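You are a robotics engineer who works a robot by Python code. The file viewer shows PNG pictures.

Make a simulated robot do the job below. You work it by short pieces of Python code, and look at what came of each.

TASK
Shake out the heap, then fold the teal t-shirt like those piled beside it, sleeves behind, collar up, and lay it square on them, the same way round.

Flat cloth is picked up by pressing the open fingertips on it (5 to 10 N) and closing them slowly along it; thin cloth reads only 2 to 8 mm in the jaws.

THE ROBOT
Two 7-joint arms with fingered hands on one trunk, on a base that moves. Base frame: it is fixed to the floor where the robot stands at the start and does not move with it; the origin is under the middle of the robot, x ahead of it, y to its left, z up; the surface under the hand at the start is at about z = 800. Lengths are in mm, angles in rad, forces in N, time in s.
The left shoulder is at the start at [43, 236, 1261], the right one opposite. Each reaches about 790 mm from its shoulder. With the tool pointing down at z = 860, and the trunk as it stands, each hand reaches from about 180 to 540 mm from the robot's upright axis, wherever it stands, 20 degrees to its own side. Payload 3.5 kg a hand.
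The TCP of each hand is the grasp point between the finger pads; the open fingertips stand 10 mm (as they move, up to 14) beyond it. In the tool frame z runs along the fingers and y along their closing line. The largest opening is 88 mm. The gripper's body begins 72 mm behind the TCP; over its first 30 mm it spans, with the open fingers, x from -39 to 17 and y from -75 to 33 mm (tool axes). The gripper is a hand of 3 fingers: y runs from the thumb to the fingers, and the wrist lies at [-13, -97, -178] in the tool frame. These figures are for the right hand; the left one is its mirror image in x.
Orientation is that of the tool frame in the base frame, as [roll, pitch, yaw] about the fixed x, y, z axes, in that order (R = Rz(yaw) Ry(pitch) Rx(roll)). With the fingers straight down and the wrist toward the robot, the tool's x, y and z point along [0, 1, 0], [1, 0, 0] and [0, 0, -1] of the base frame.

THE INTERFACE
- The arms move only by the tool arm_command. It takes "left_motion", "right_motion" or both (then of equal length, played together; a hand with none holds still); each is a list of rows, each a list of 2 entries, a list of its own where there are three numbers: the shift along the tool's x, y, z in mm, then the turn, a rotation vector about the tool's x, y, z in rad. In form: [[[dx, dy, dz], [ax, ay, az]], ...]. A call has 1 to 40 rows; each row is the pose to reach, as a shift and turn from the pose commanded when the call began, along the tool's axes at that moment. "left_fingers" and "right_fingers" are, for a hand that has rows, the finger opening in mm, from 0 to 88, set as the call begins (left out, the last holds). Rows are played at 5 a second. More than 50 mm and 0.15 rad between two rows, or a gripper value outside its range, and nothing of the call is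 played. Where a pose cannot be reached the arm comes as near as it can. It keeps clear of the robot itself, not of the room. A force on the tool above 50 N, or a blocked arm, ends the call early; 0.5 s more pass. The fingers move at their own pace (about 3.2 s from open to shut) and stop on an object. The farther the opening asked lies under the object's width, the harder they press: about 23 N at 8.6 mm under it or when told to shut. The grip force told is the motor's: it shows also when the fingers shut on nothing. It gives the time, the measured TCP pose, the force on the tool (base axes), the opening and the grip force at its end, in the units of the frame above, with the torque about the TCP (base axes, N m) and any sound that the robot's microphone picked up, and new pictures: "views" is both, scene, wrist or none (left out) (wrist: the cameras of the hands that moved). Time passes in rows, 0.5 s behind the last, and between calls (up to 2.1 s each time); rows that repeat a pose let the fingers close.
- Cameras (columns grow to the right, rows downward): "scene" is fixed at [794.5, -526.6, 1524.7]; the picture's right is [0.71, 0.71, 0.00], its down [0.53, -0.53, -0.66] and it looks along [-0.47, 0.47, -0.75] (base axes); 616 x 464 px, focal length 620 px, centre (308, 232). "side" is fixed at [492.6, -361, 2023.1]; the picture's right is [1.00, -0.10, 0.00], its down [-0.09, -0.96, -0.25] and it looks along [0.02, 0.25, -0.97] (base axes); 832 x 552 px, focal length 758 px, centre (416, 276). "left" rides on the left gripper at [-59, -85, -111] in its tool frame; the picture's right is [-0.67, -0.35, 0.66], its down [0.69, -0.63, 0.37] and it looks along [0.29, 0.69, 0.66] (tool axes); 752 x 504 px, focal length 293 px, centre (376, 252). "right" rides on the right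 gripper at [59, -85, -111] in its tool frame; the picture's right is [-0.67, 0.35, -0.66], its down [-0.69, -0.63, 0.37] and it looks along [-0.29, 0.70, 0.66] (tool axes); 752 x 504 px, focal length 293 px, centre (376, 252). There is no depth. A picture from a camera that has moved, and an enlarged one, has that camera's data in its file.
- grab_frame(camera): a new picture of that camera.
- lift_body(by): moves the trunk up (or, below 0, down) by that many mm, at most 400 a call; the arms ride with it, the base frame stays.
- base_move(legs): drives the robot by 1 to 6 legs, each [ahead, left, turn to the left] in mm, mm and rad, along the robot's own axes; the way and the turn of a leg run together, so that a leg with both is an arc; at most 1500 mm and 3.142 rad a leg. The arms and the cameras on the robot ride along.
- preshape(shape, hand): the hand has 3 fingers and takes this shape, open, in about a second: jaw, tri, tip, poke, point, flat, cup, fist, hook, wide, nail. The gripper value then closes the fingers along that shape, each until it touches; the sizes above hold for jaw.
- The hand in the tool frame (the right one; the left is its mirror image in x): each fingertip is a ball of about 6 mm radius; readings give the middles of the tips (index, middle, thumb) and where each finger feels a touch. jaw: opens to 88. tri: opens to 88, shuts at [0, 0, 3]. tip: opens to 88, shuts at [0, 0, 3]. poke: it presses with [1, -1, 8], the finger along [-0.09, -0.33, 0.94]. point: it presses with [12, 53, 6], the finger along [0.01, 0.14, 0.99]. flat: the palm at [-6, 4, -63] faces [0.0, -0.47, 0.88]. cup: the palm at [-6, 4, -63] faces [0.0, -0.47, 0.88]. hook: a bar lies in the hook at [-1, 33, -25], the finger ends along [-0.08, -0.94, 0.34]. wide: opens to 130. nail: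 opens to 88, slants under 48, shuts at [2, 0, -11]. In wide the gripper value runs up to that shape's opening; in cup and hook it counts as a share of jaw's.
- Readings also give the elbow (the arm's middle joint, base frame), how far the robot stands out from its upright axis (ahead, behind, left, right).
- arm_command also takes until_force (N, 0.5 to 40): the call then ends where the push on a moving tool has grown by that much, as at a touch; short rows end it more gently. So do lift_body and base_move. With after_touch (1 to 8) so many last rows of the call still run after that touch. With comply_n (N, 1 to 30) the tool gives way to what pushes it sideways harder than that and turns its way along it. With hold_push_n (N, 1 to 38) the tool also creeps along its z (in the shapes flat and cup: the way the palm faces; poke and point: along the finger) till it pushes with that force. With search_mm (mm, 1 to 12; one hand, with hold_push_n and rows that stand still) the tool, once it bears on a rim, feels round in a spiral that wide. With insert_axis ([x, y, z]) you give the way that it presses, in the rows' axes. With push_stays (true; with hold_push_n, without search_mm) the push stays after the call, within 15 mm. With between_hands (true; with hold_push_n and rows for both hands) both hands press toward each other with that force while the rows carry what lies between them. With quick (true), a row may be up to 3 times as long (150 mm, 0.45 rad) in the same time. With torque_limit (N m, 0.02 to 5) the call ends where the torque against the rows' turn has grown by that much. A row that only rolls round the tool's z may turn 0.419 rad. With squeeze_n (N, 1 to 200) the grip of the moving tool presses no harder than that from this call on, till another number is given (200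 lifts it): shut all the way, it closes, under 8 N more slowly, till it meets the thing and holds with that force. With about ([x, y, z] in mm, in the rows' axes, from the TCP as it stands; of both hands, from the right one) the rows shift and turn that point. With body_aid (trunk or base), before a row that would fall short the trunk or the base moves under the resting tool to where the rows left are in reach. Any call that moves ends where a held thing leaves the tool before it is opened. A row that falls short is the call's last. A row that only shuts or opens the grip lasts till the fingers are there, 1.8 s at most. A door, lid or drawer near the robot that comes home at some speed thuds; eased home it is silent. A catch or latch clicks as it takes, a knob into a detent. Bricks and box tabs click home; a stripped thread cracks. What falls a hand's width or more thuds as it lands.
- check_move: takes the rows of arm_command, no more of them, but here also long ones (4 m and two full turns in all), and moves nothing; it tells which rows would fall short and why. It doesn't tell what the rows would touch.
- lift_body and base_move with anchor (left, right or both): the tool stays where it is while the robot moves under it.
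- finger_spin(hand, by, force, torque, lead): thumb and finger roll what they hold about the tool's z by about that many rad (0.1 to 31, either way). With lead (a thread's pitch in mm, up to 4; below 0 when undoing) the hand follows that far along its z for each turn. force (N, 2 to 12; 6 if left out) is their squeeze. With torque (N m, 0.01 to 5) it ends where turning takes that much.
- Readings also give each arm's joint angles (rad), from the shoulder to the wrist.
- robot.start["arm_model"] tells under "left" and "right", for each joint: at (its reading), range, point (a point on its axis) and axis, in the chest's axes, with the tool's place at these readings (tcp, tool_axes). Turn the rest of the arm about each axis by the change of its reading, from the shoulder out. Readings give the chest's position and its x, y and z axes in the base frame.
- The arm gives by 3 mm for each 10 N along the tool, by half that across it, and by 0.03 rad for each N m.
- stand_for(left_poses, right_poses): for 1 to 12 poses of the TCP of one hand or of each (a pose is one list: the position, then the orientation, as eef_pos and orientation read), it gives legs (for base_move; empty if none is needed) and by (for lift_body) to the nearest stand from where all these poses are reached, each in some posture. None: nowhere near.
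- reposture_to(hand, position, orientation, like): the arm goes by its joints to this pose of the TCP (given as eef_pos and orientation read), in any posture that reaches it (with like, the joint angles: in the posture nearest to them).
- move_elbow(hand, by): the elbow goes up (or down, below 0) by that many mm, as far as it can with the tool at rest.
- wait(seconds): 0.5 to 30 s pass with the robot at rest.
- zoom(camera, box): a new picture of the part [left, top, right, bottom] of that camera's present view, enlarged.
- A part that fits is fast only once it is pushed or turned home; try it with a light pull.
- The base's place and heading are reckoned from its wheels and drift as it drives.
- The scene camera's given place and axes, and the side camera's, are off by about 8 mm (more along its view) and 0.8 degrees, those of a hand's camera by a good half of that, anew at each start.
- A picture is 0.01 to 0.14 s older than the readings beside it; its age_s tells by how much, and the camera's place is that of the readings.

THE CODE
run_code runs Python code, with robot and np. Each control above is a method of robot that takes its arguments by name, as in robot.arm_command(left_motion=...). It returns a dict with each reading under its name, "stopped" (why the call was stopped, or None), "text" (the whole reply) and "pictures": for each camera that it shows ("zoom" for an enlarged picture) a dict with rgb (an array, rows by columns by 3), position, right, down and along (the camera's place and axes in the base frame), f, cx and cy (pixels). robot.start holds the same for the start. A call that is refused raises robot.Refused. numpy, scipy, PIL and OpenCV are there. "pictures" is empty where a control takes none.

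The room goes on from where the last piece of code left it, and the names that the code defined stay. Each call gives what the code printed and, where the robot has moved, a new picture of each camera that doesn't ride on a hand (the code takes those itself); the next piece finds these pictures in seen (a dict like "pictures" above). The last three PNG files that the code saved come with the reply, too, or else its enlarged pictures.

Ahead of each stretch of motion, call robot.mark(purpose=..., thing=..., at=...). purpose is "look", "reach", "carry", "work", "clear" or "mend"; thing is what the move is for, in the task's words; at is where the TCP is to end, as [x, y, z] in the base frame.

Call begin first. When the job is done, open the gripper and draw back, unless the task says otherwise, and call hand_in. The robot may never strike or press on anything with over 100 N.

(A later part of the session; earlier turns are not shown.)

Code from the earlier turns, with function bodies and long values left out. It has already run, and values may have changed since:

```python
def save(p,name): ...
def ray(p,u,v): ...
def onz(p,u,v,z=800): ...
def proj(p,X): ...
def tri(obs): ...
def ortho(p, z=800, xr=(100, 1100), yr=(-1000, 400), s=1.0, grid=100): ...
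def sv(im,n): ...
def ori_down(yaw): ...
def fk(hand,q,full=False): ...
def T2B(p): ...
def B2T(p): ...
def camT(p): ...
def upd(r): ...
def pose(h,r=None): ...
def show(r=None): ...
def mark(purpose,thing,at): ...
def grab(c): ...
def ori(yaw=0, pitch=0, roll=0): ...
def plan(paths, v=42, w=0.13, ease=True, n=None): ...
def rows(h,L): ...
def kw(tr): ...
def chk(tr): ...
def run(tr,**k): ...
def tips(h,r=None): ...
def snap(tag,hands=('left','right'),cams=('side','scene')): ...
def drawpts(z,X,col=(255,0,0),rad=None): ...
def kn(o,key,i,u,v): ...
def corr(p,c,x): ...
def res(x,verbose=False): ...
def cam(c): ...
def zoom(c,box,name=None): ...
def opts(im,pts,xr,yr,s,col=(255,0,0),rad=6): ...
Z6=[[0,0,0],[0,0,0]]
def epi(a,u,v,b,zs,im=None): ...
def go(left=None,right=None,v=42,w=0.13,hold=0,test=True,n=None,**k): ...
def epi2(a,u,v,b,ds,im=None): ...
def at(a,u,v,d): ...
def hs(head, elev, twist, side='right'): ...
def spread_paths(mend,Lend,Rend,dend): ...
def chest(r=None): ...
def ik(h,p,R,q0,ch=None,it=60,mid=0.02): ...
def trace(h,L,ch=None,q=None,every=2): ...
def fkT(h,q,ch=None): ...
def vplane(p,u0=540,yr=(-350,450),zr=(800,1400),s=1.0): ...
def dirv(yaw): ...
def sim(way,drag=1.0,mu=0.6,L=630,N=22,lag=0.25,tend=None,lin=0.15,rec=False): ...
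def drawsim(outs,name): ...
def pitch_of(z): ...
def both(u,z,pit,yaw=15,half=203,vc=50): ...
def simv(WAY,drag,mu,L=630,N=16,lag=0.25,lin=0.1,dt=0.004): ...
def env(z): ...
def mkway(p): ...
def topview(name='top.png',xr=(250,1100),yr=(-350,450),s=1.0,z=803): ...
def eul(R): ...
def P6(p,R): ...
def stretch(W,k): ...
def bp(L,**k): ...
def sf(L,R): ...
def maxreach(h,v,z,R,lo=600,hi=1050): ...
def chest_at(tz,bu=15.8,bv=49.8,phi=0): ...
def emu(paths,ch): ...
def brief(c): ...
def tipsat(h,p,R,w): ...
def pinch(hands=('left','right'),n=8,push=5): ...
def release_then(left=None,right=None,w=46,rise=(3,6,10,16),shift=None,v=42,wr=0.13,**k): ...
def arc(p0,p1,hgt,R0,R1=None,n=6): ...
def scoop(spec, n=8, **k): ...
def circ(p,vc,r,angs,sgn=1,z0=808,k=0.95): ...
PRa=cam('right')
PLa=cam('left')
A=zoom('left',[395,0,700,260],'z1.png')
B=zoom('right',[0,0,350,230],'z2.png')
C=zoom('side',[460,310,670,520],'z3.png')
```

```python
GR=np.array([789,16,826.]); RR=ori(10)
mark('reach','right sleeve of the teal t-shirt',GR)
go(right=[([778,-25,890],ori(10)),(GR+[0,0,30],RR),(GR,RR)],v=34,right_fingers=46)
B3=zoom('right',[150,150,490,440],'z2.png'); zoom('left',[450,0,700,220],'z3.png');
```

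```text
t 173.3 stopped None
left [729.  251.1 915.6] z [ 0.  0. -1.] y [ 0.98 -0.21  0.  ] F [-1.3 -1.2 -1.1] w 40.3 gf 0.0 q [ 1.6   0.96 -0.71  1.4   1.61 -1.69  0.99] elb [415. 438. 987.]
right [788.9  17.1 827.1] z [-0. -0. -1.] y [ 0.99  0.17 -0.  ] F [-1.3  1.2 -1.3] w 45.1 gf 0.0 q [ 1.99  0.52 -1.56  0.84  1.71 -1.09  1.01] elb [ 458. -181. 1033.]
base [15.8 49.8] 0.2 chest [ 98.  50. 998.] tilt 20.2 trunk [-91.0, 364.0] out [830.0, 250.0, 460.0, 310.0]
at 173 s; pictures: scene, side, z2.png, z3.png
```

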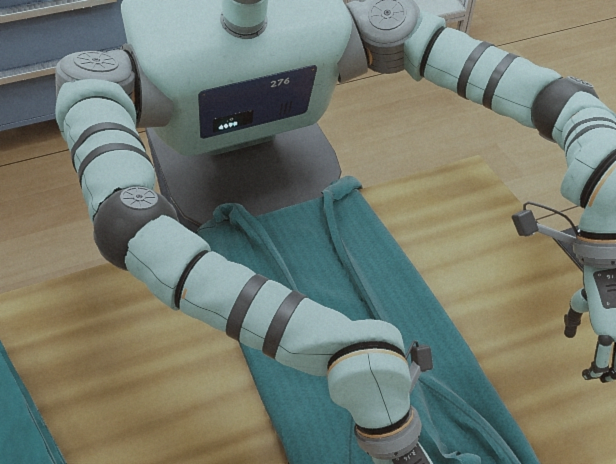

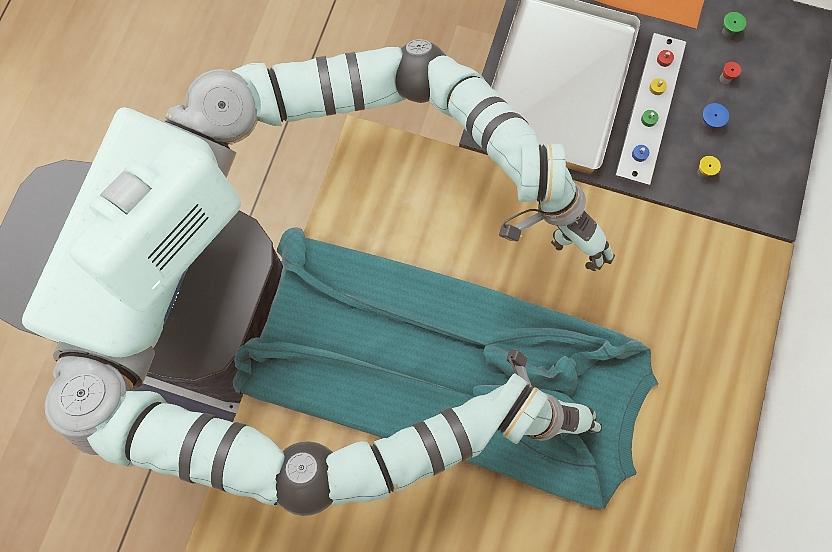

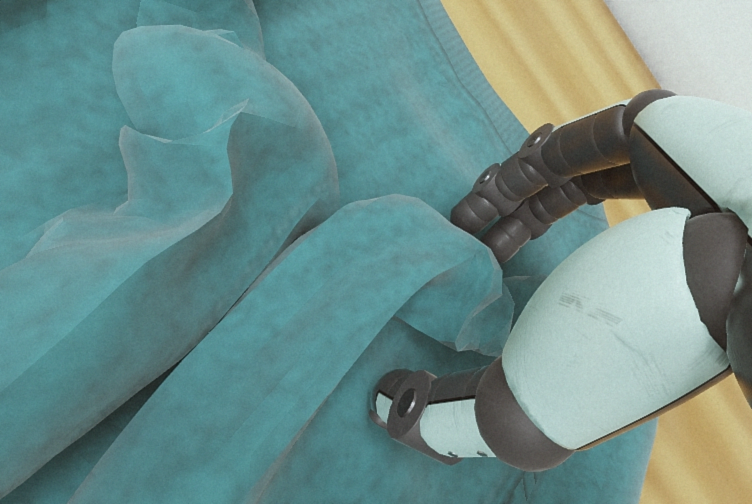

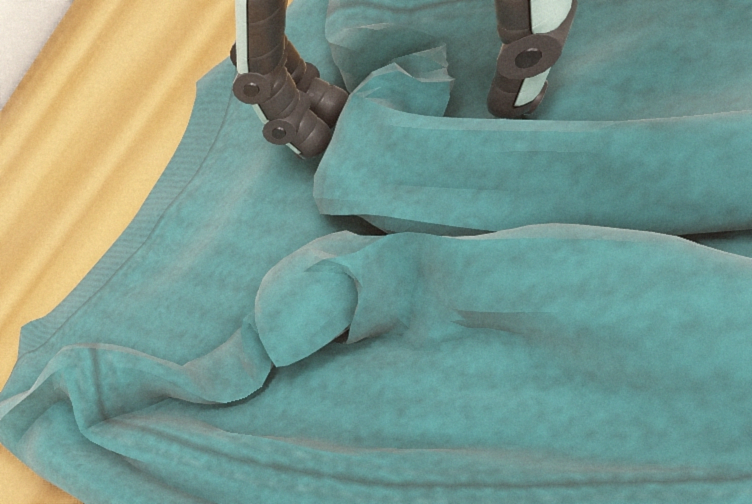

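```python
mark('work','lay the right sleeve flat',[806,62,826])
r=upd(robot.arm_command(right_motion=[Z6],right_fingers=0)); show()
go(right=[([793,25,848],ori(10,4)),([803,52,850],ori(10,8)),([806,62,828],ori(10,10))],v=18)
topview(s=1.6,xr=(560,980),yr=(-180,260)); zoom('left',[395,0,750,260],'z3.png'); save(cam('right'),'right.png')
```

```text
t 175.9 stopped None
left [728.9 251.2 915.5] z [ 0.  0. -1.] y [ 0.98 -0.21  0.  ] F [-1.6 -1.2 -1.2] w 40.3 gf 0.0 q [ 1.6   0.96 -0.71  1.4   1.61 -1.69  0.99] elb [415. 438. 987.]
right [788.5  16.9 827.4] z [-0. -0. -1.] y [ 0.99  0.17 -0.  ] F [-1.1  1.4 -1.1] w 0.0 gf 23.3 q [ 1.99  0.52 -1.56  0.84  1.71 -1.09  1.01] elb [ 458. -181. 1033.]
base [15.8 49.8] 0.2 chest [ 98.  50. 998.] tilt 20.2 trunk [-91.0, 364.0] out [810.0, 250.0, 460.0, 310.0]
t 177.6 stopped None
left [728.8 251.2 915.7] z [ 0.  0. -1.] y [ 0.98 -0.21  0.  ] F [-1.6 -1.2 -0.7] w 40.3 gf 0.0 q [ 1.6   0.96 -0.71  1.4   1.61 -1.69  0.99] elb [415. 438. 987.]
right [805.9  61.7 828.7] z [ 0.17  0.03 -0.98] y [0.97 0.17 0.18] F [-0.7  0.6  0. ] w 0.0 gf 22.9 q [ 2.    0.43 -1.6   0.82  1.47 -0.93  1.15] elb [ 456. -154. 1026.]
base [15.8 49.8] 0.2 chest [ 98.  50. 998.] tilt 20.2 trunk [-91.0, 364.0] out [820.0, 250.0, 470.0, 300.0]
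at 178 s; pictures: scene, side, top.png, z3.png, right.png
```

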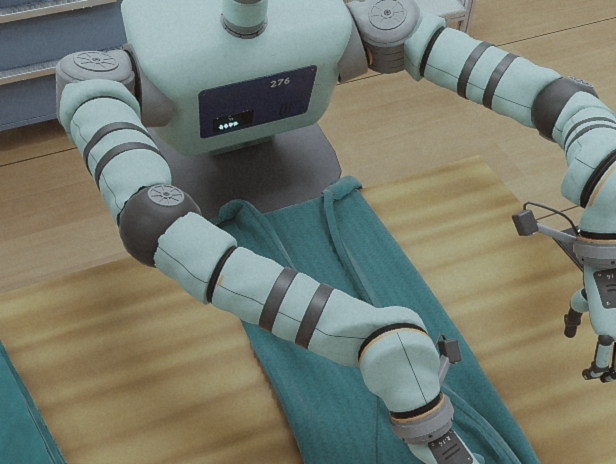

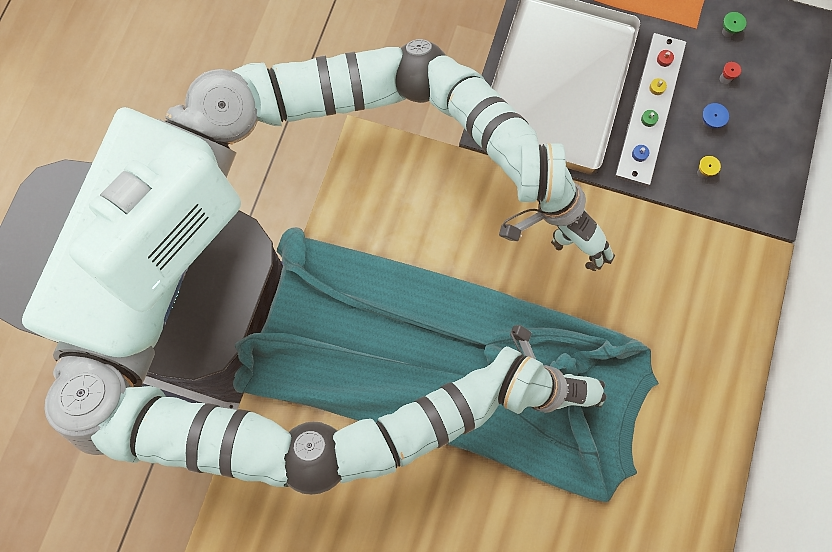

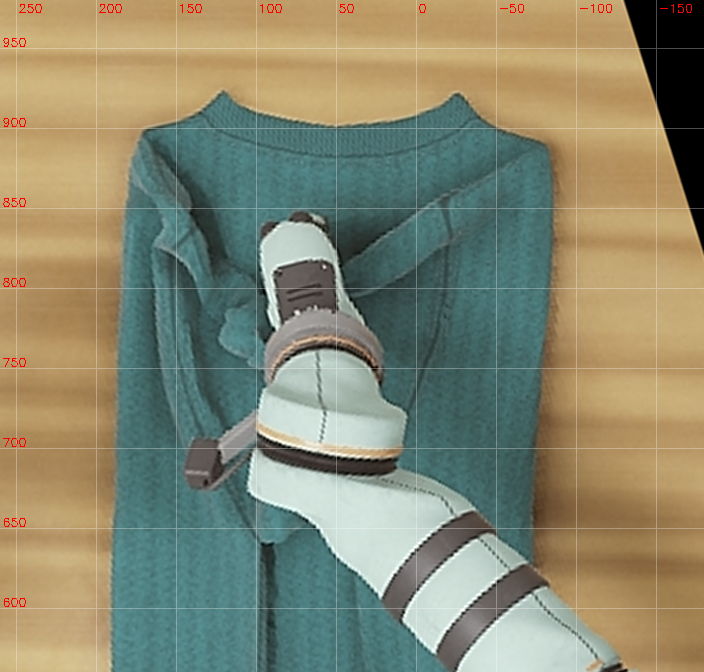

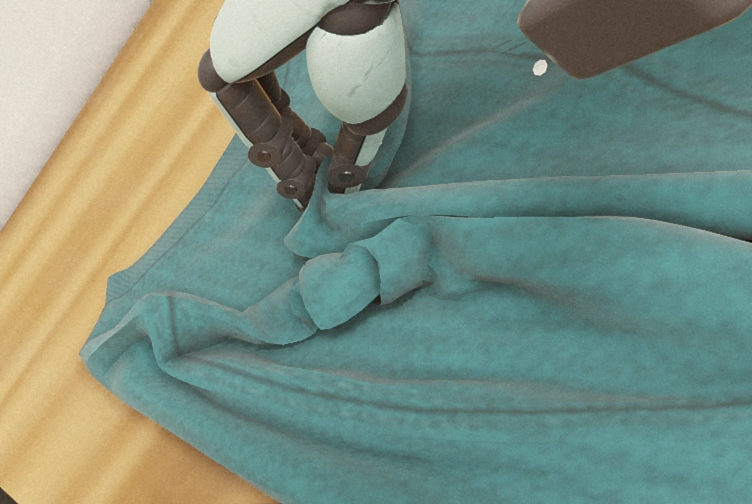

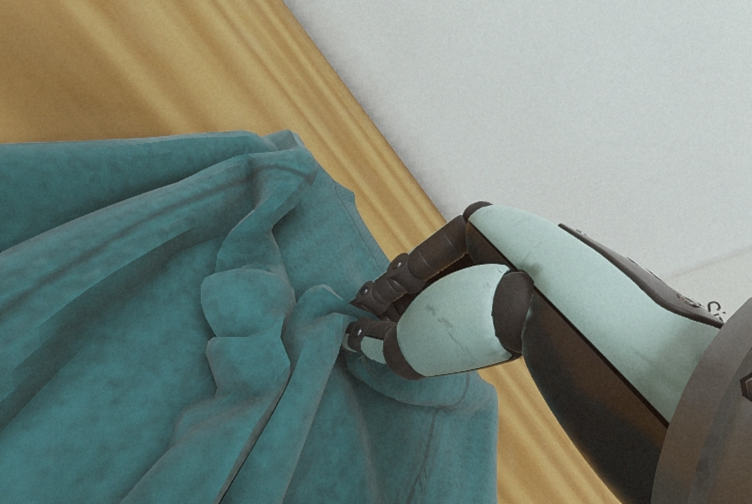

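```python
mark('mend','right fold of the teal t-shirt',[783,10,826])
go(right=[([796,38,856],ori(14,6)),([785,12,852],ori(18,2)),([783,10,826],ori(20,0))],v=18)
topview(s=1.2,xr=(230,980),yr=(-260,330)); zoom('left',[395,0,750,260],'z3.png'); 
```

```text
t 179.4 stopped None
left [728.8 250.9 915.8] z [ 0.  0. -1.] y [ 0.98 -0.21  0.  ] F [-1.8 -1.3 -0.9] w 40.3 gf 0.1 q [ 1.6   0.96 -0.71  1.4   1.61 -1.7   1.  ] elb [415. 438. 986.]
right [783.1   9.6 825.6] z [-0.  0. -1.] y [ 0.94  0.34 -0.  ] F [0.  0.7 0.4] w 0.0 gf 23.3 q [ 1.96  0.59 -1.5   0.9   1.76 -1.04  0.77] elb [ 458. -204. 1028.]
base [15.8 49.8] 0.2 chest [ 99.  50. 997.] tilt 20.3 trunk [-91.0, 364.0] out [800.0, 250.0, 460.0, 330.0]
at 179 s; pictures: scene, side, top.png, z3.png
```

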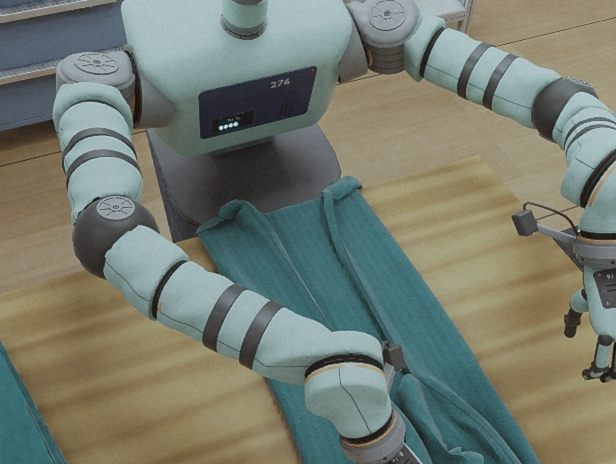

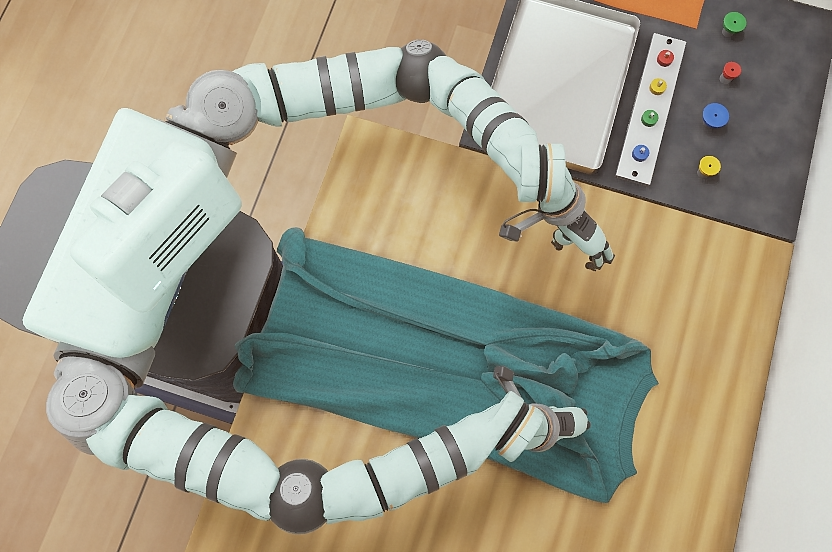

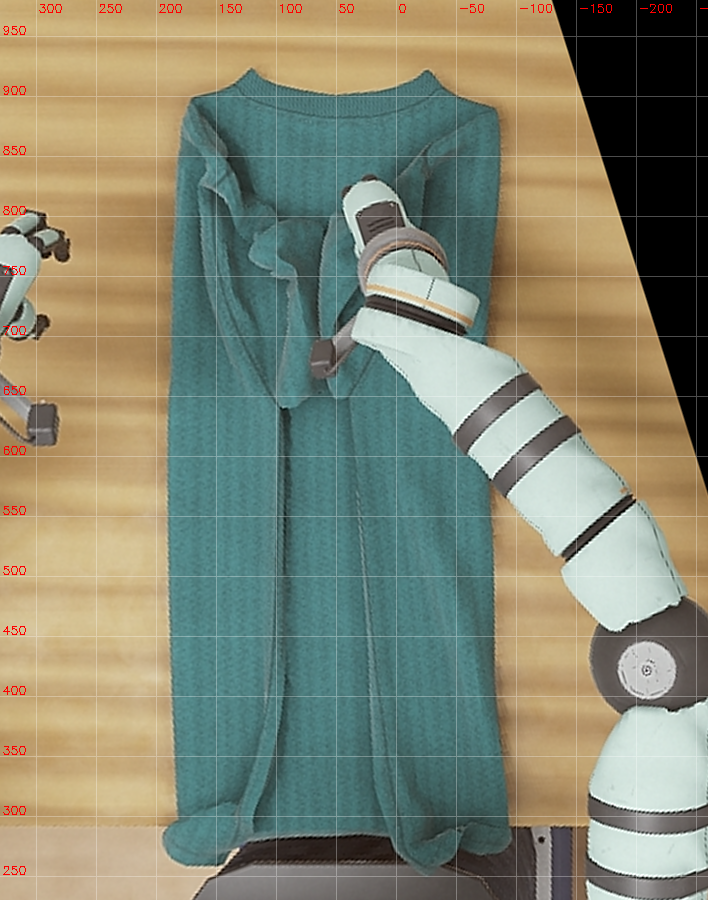

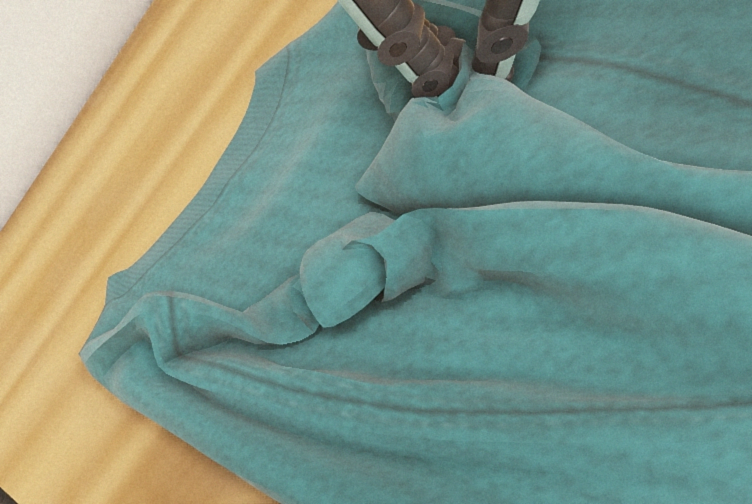

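```python
mark('mend','right fold of the teal t-shirt',[785,-60,912])
go(right=[([783,-5,870],ori(24,2)),([782,-40,905],ori(28,4)),([780,-72,918],ori(30,4))],v=22)
topview(s=1.2,xr=(230,980),yr=(-260,330)); zoom('left',[395,0,750,260],'z3.png'); save(cam('right'),'right.png')
```

```text
t 181.8 stopped None
left [729.  250.7 915.6] z [ 0.  0. -1.] y [ 0.98 -0.21  0.  ] F [-1.2 -0.5 -1. ] w 40.3 gf 0.0 q [ 1.6   0.96 -0.71  1.4   1.61 -1.69  0.99] elb [415. 438. 987.]
right [780.1 -71.6 917.1] z [ 0.06  0.04 -1.  ] y [0.86 0.5  0.07] F [-0.9  0.7 -0.7] w 0.0 gf 22.8 q [ 1.97  0.86 -1.34  1.04  1.95 -1.12  0.41] elb [ 437. -279. 1059.]
base [15.8 49.8] 0.2 chest [ 98.  50. 998.] tilt 20.2 trunk [-91.0, 364.0] out [800.0, 250.0, 460.0, 400.0]
at 182 s; pictures: scene, side, top.png, z3.png, right.png
```

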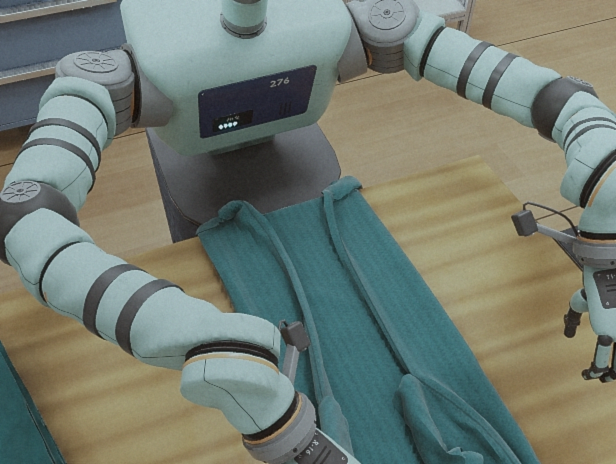

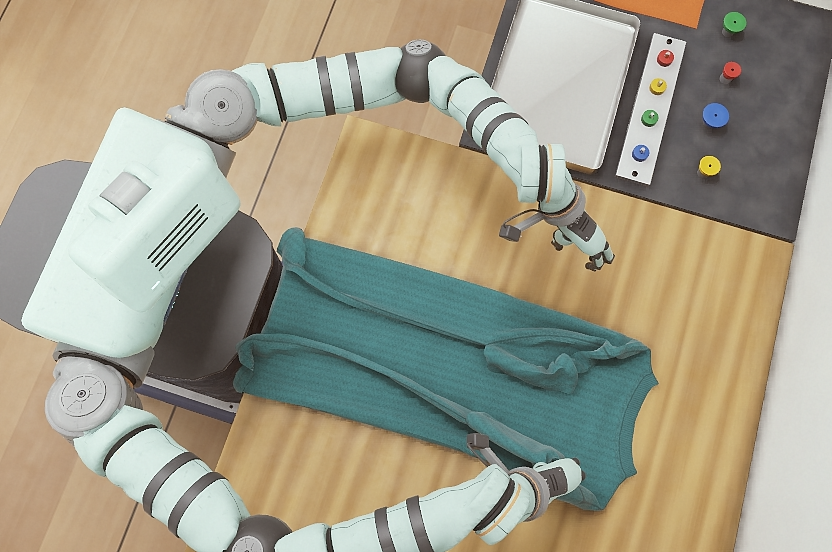

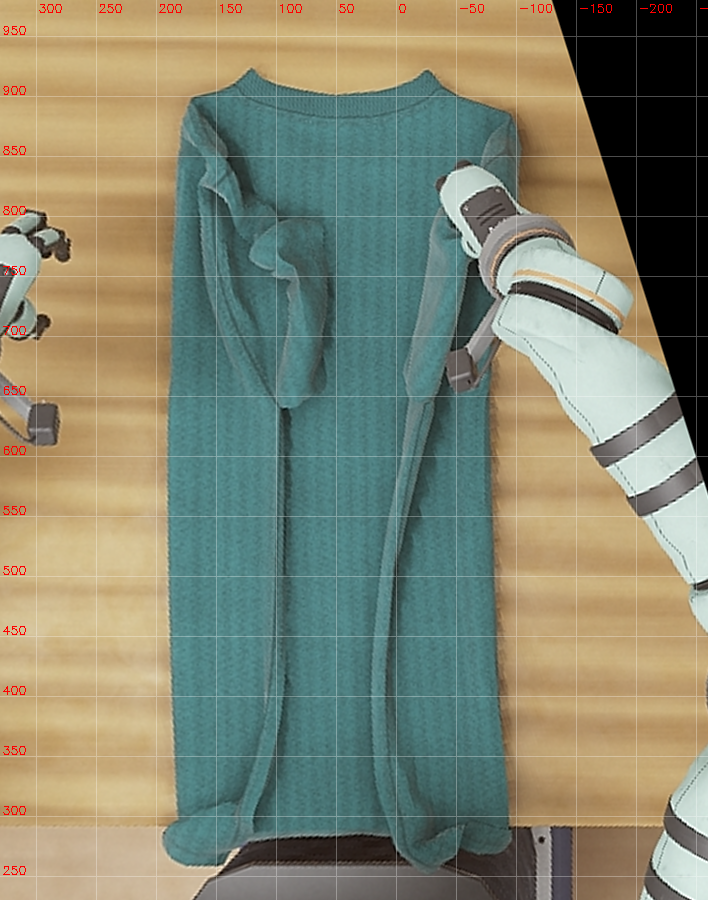

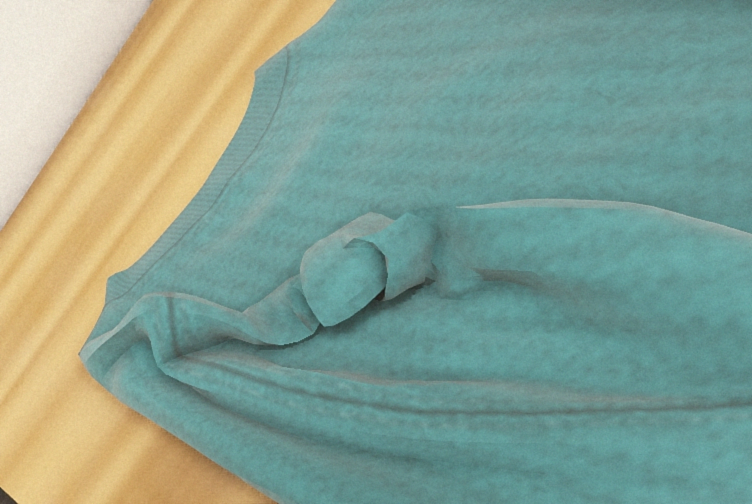

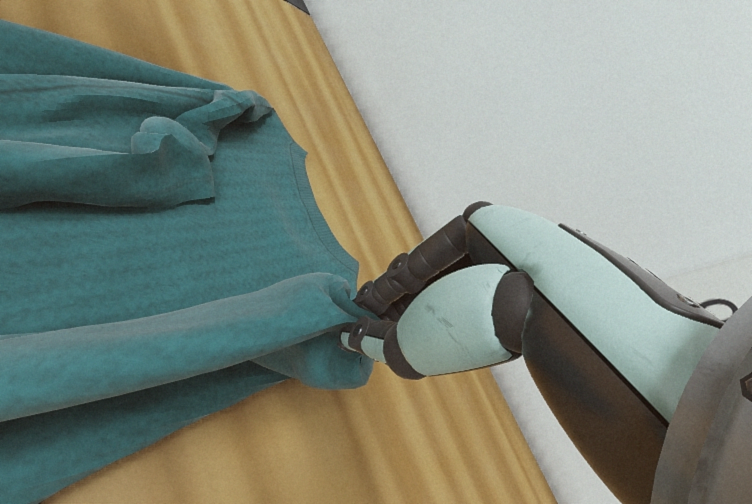

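```python
mark('mend','right fold of the teal t-shirt',[776,-140,890])
go(right=[([777,-110,912],ori(32,3)),([776,-145,888],ori(34,2))],v=22)
topview(s=1.2,xr=(230,980),yr=(-260,330)); save(cam('right'),'right.png')
```

```text
t 183.6 stopped None
left [729.  250.5 915.7] z [ 0.  0. -1.] y [ 0.98 -0.21  0.  ] F [-1.3 -0.3 -0.8] w 40.3 gf 0.0 q [ 1.6   0.96 -0.71  1.4   1.61 -1.69  0.99] elb [415. 438. 987.]
right [ 775.8 -145.   887.9] z [ 0.02  0.02 -1.  ] y [0.83 0.56 0.03] F [-2.   0.9 -1.4] w 0.0 gf 23.1 q [ 1.85  0.97 -1.25  1.02  2.05 -1.17  0.17] elb [ 426. -317. 1037.]
base [15.8 49.8] 0.2 chest [ 98.  49. 998.] tilt 20.2 trunk [-91.0, 364.0] out [790.0, 250.0, 460.0, 430.0]
at 184 s; pictures: scene, side, top.png, right.png
```

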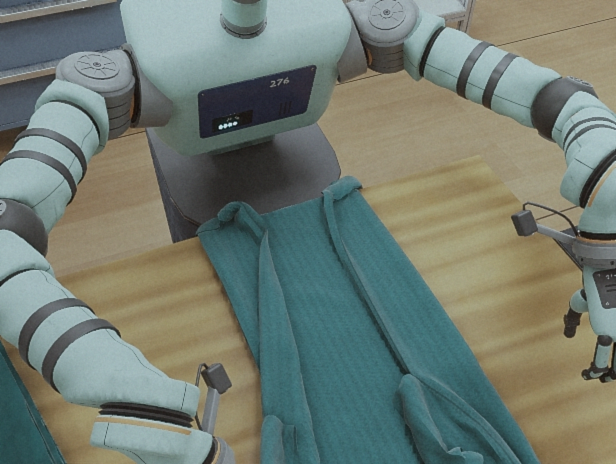

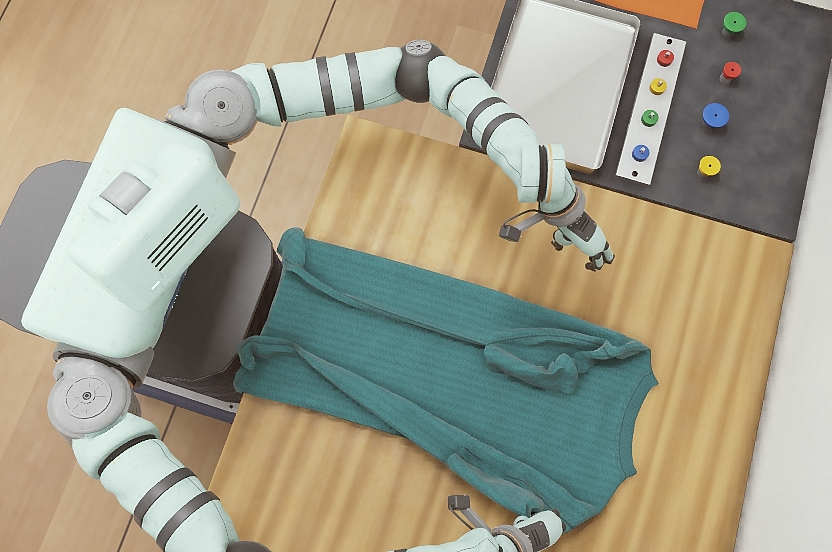

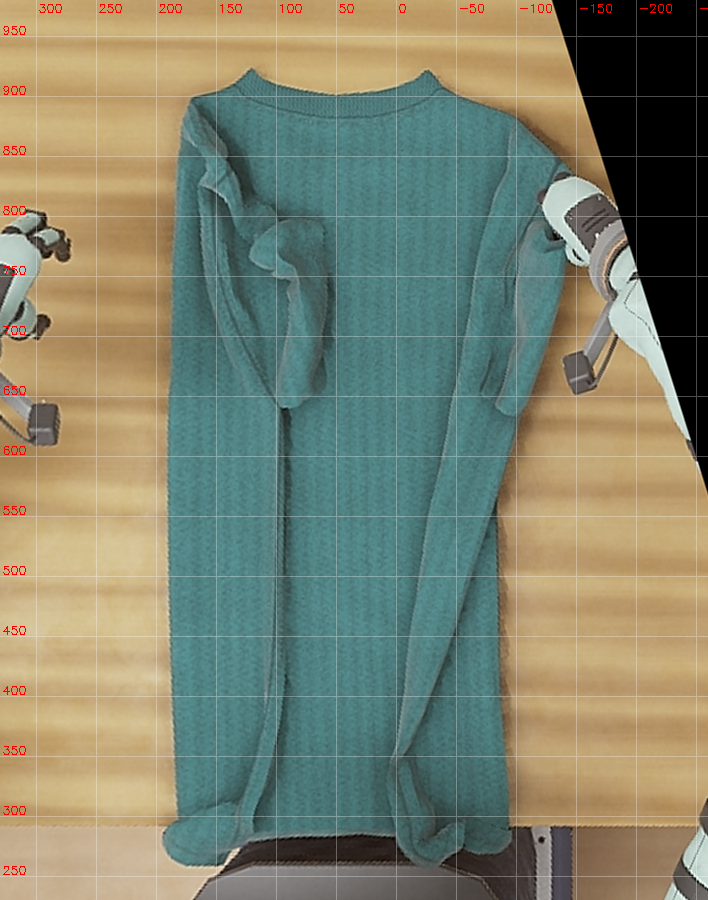

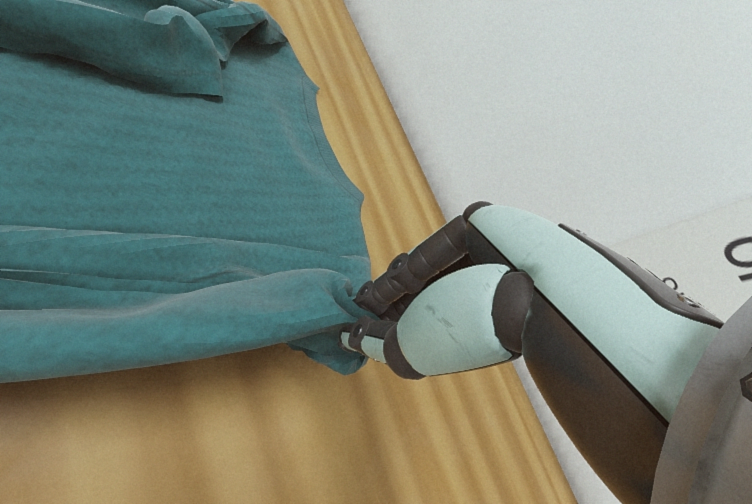

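```python
mark('mend','right fold of the teal t-shirt',[776,-200,845])
go(right=[([775,-178,865],ori(36,2)),([774,-202,842],ori(38,0))],v=22)
topview(s=1.2,xr=(230,980),yr=(-260,330)); save(cam('right'),'right.png')
```

```text
t 185.4 stopped None
left [728.9 250.3 915.9] z [ 0.  0. -1.] y [ 0.98 -0.21  0.  ] F [-1.1 -0.4 -0.4] w 40.3 gf 0.0 q [ 1.6   0.96 -0.71  1.4   1.61 -1.69  0.99] elb [415. 438. 987.]
right [ 774.3 -203.2  842.9] z [ 0. -0. -1.] y [0.79 0.61 0.  ] F [-0.7  0.6 -0.5] w 0.0 gf 23.8 q [ 1.72  1.   -1.17  0.93  2.12 -1.19 -0.08] elb [ 419. -334. 1010.]
base [15.8 49.8] 0.2 chest [ 98.  49. 998.] tilt 20.2 trunk [-91.0, 364.0] out [790.0, 250.0, 460.0, 440.0]
at 186 s; pictures: scene, side, top.png, right.png
```

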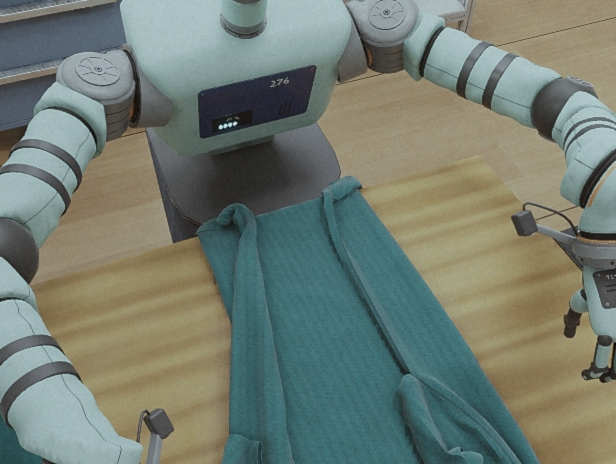

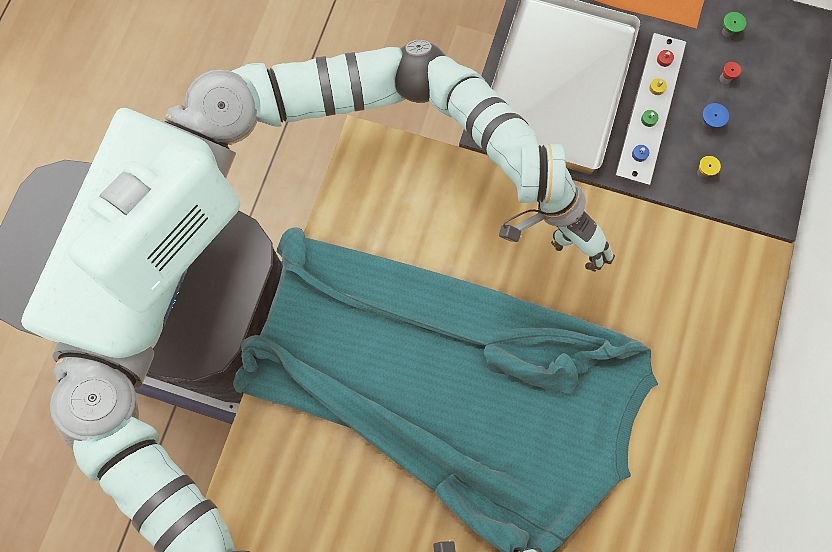

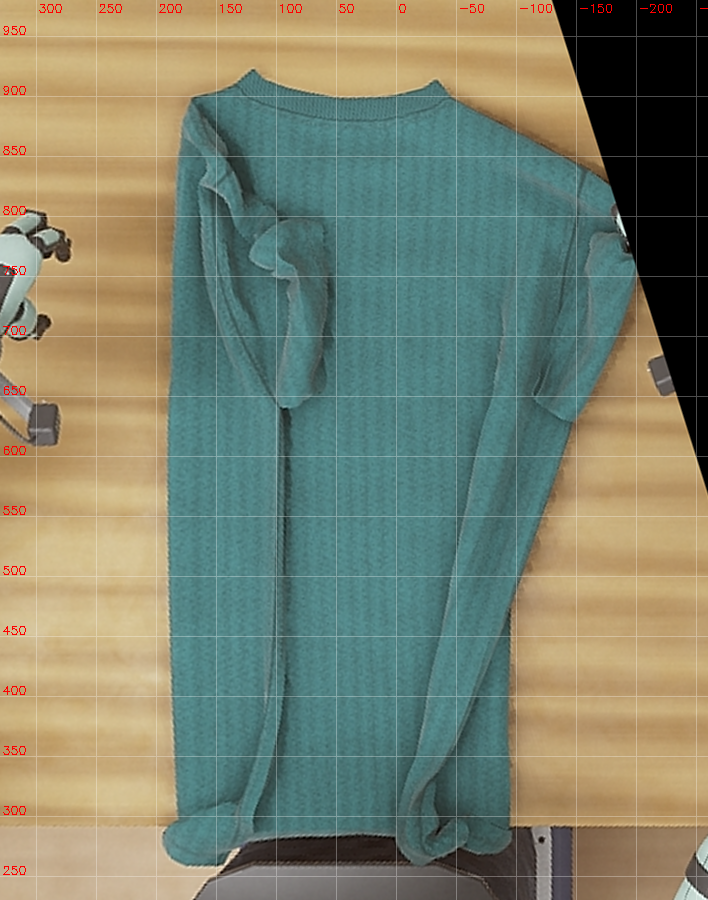

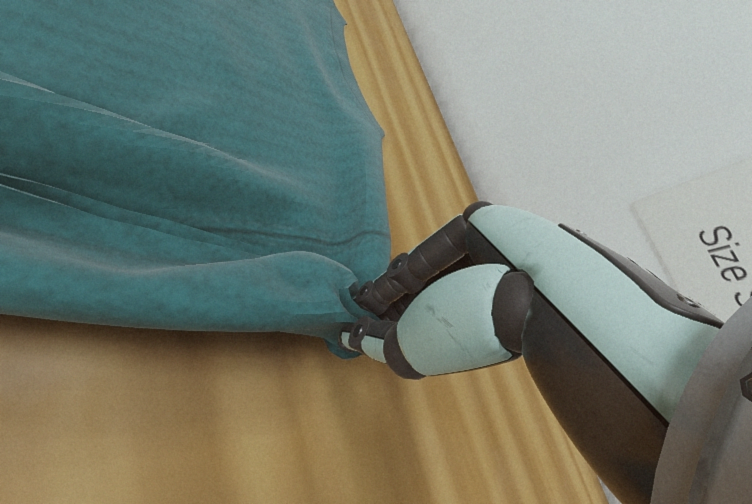

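```python
show()
topview('top.png',(250,1100),(-450,450),1.1)
p=cam('scene'); save(p,'scene.png')
p=cam('right'); save(p,'right.png')
```

```text
t 185.4 stopped None
left [728.9 250.3 915.9] z [ 0.  0. -1.] y [ 0.98 -0.21  0.  ] F [-1.1 -0.4 -0.4] w 40.3 gf 0.0 q [ 1.6   0.96 -0.71  1.4   1.61 -1.69  0.99] elb [415. 438. 987.]
right [ 774.3 -203.2  842.9] z [ 0. -0. -1.] y [0.79 0.61 0.  ] F [-0.7  0.6 -0.5] w 0.0 gf 23.8 q [ 1.72  1.   -1.17  0.93  2.12 -1.19 -0.08] elb [ 419. -334. 1010.]
base [15.8 49.8] 0.2 chest [ 98.  49. 998.] tilt 20.2 trunk [-91.0, 364.0] out [790.0, 250.0, 460.0, 440.0]
at 186 s; pictures: top.png, scene.png, right.png
```

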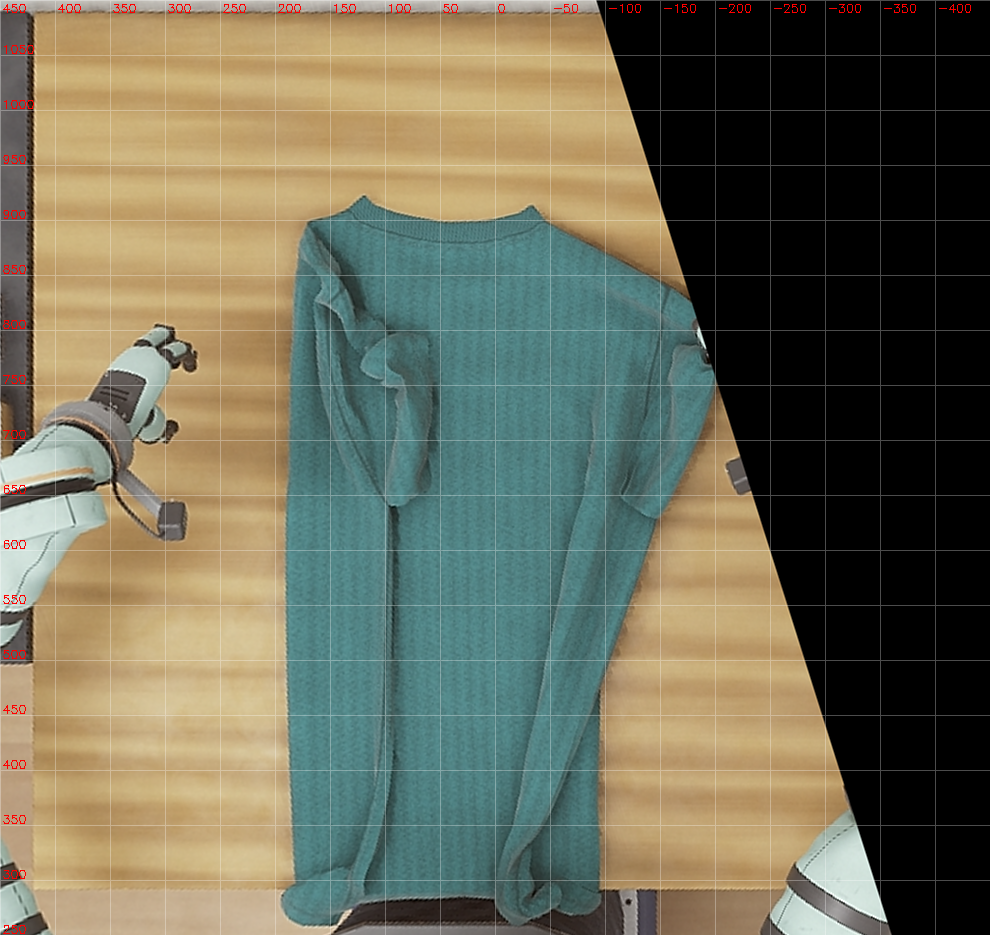

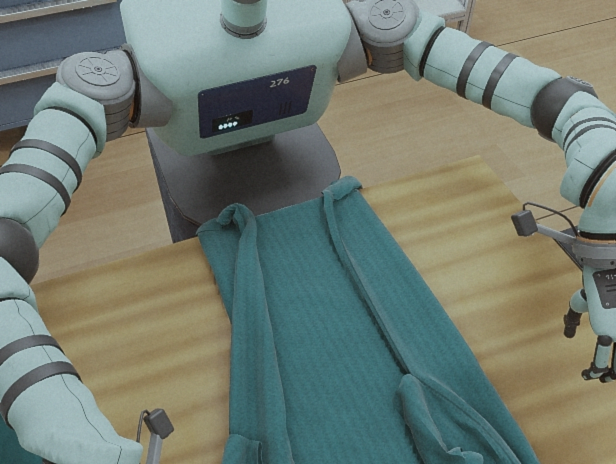

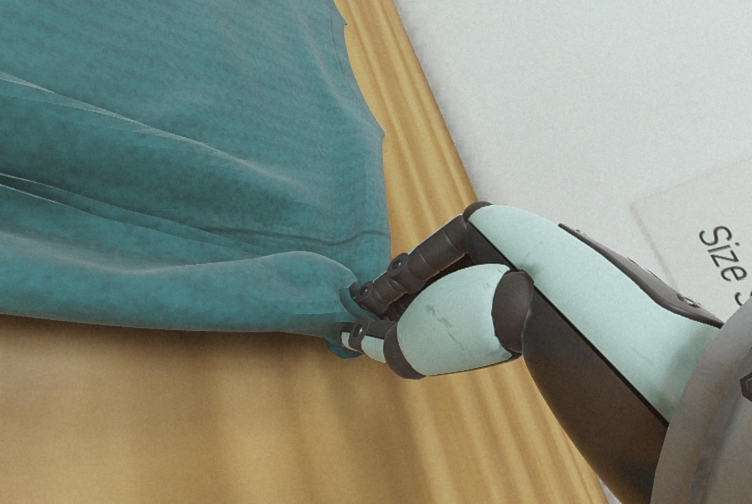

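```python
p,R=pose('right')
pts=[]
for a,u in zip([42,66,90,114,138,158],[776,778,780,782,784,785]):
    pts.append((np.array([u,-92-113*np.cos(np.radians(a)),810+108*np.sin(np.radians(a))]),ori(38)))
print([x[0].round() for x in pts])
mark('work','right side of the teal t-shirt',pts[-1][0])
go(right=pts,v=32)
topview('top.png',(250,1100),(-450,450),1.1)
p=cam('scene'); save(p,'scene.png')
p=cam('right'); save(p,'right.png')
```

```text
[array([ 776., -176.,  882.]), array([ 778., -138.,  909.]), array([780., -92., 918.]), array([782., -46., 909.]), array([784.,  -8., 882.]), array([785.,  13., 850.])]
t 188.9 stopped None
left [728.9 251.  915.6] z [ 0.  0. -1.] y [ 0.98 -0.21  0.  ] F [-1.  -0.4 -0.5] w 40.3 gf 0.0 q [ 1.6   0.96 -0.71  1.4   1.61 -1.69  0.99] elb [415. 438. 987.]
right [784.4  13.4 849.2] z [ 0. -0. -1.] y [ 0.79  0.62 -0.  ] F [0.3 0.6 0.3] w 0.0 gf 22.8 q [ 1.93  0.55 -1.33  0.74  1.98 -1.11  0.22] elb [ 459. -196. 1023.]
base [15.8 49.8] 0.2 chest [ 98.  50. 998.] tilt 20.2 trunk [-91.0, 364.0] out [800.0, 250.0, 460.0, 310.0]
at 189 s; pictures: scene, side, top.png, scene.png, right.png
```

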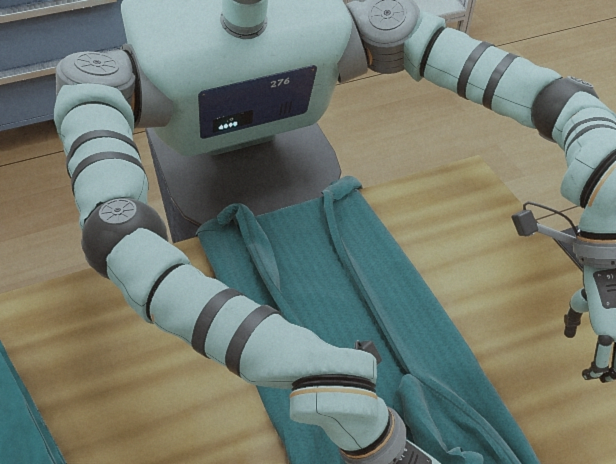

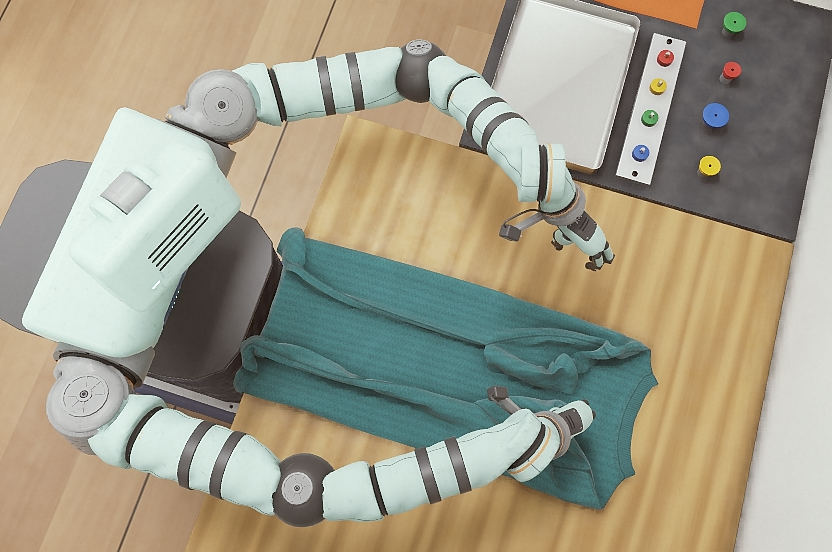

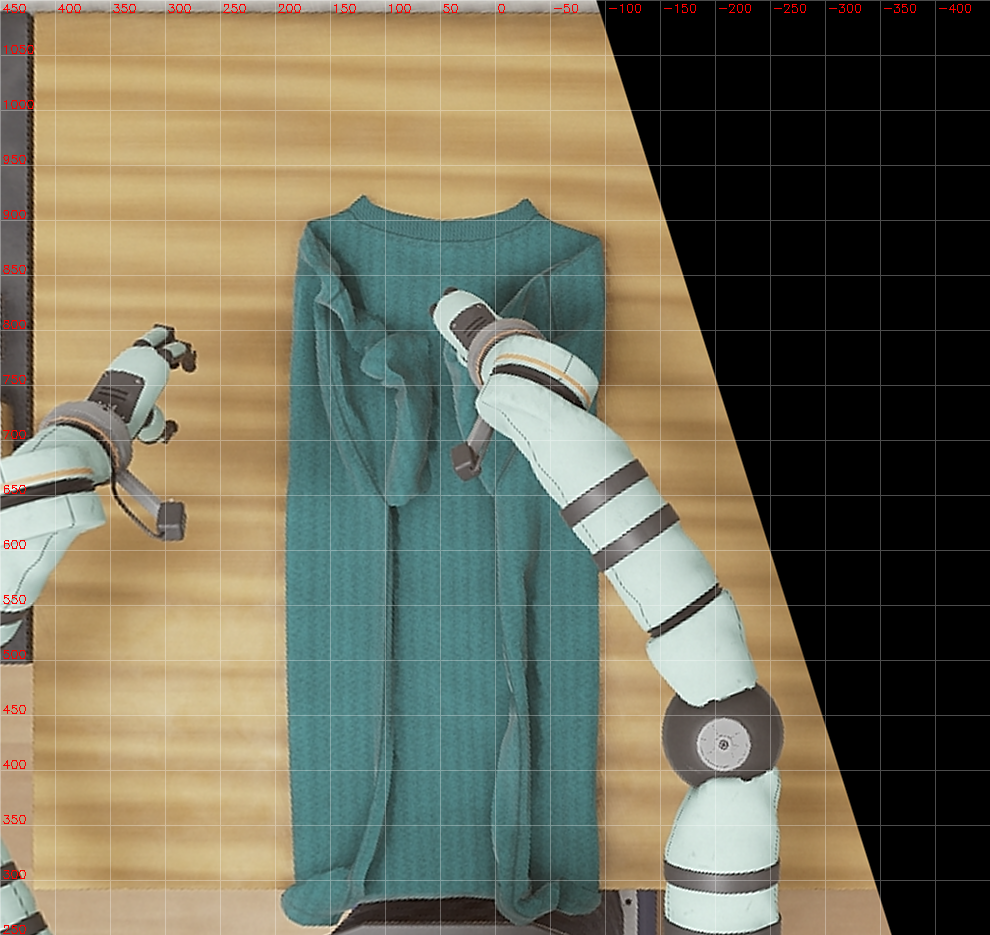

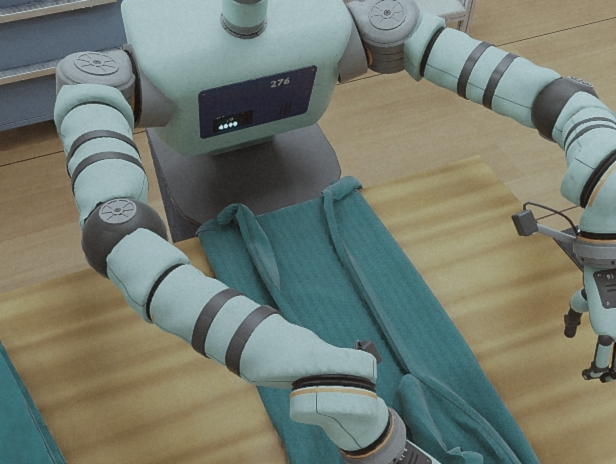

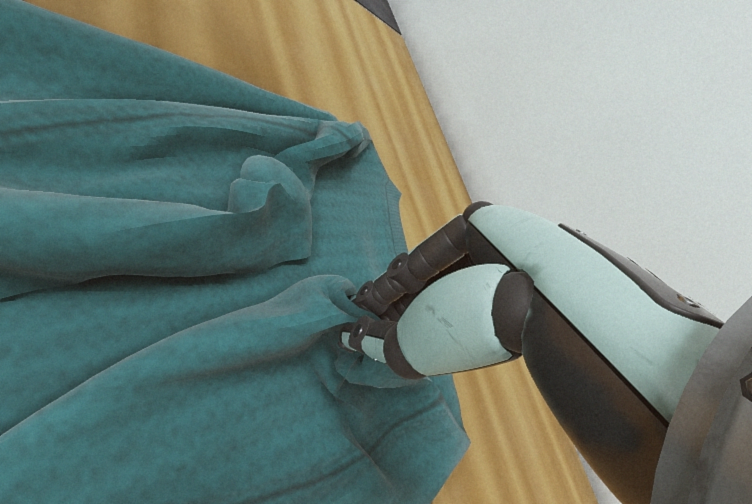

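```python
mark('work','right side of the teal t-shirt',[786,23,827])
go(right=[([785.5,20,838],ori(38)),([786,23,827],ori(38))],v=14)
mark('clear','right sleeve',[760,-150,925])
release_then(right=[([785,20,880],ori(36)),([775,-50,915],ori(26)),([760,-160,925],ori(15))],w=40,shift={'right':[0,8,0]})
topview('top.png',(200,1100),(-450,450),1.1)
z=zoom('scene',[180,160,380,300],'hem.png')
p=cam('right'); save(p,'right.png')
```

```text
t 190.1 stopped None
left [728.8 250.9 915.8] z [ 0.  0. -1.] y [ 0.98 -0.21  0.  ] F [-1.  -0.4 -0.3] w 40.3 gf 0.1 q [ 1.6   0.96 -0.71  1.4   1.61 -1.69  0.99] elb [415. 438. 987.]
right [786.7  23.1 827.3] z [-0. -0. -1.] y [ 0.79  0.61 -0.  ] F [0.  0.8 0.6] w 0.0 gf 23.1 q [ 1.9   0.5  -1.33  0.68  1.96 -1.08  0.2 ] elb [ 459. -181. 1010.]
base [15.8 49.8] 0.2 chest [ 98.  50. 998.] tilt 20.2 trunk [-91.0, 364.0] out [810.0, 250.0, 460.0, 310.0]
t 193.4 stopped None
left [729.  250.5 915.6] z [ 0.  0. -1.] y [ 0.98 -0.21  0.  ] F [-0.9  0.1 -1.1] w 40.3 gf 0.1 q [ 1.6   0.96 -0.71  1.4   1.61 -1.69  0.99] elb [415. 437. 987.]
right [ 760.  -159.8  924.1] z [ 0.  0. -1.] y [0.97 0.26 0.  ] F [ 0.3  1.5 -0.8] w 40.3 gf 0.1 q [ 2.02  1.07 -1.46  1.2   1.92 -1.19  0.7 ] elb [ 409. -330. 1082.]
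base [15.8 49.8] 0.2 chest [ 98.  49. 998.] tilt 20.2 trunk [-91.0, 364.0] out [800.0, 250.0, 460.0, 450.0]
at 193 s; pictures: scene, side, top.png, hem.png, right.png
```

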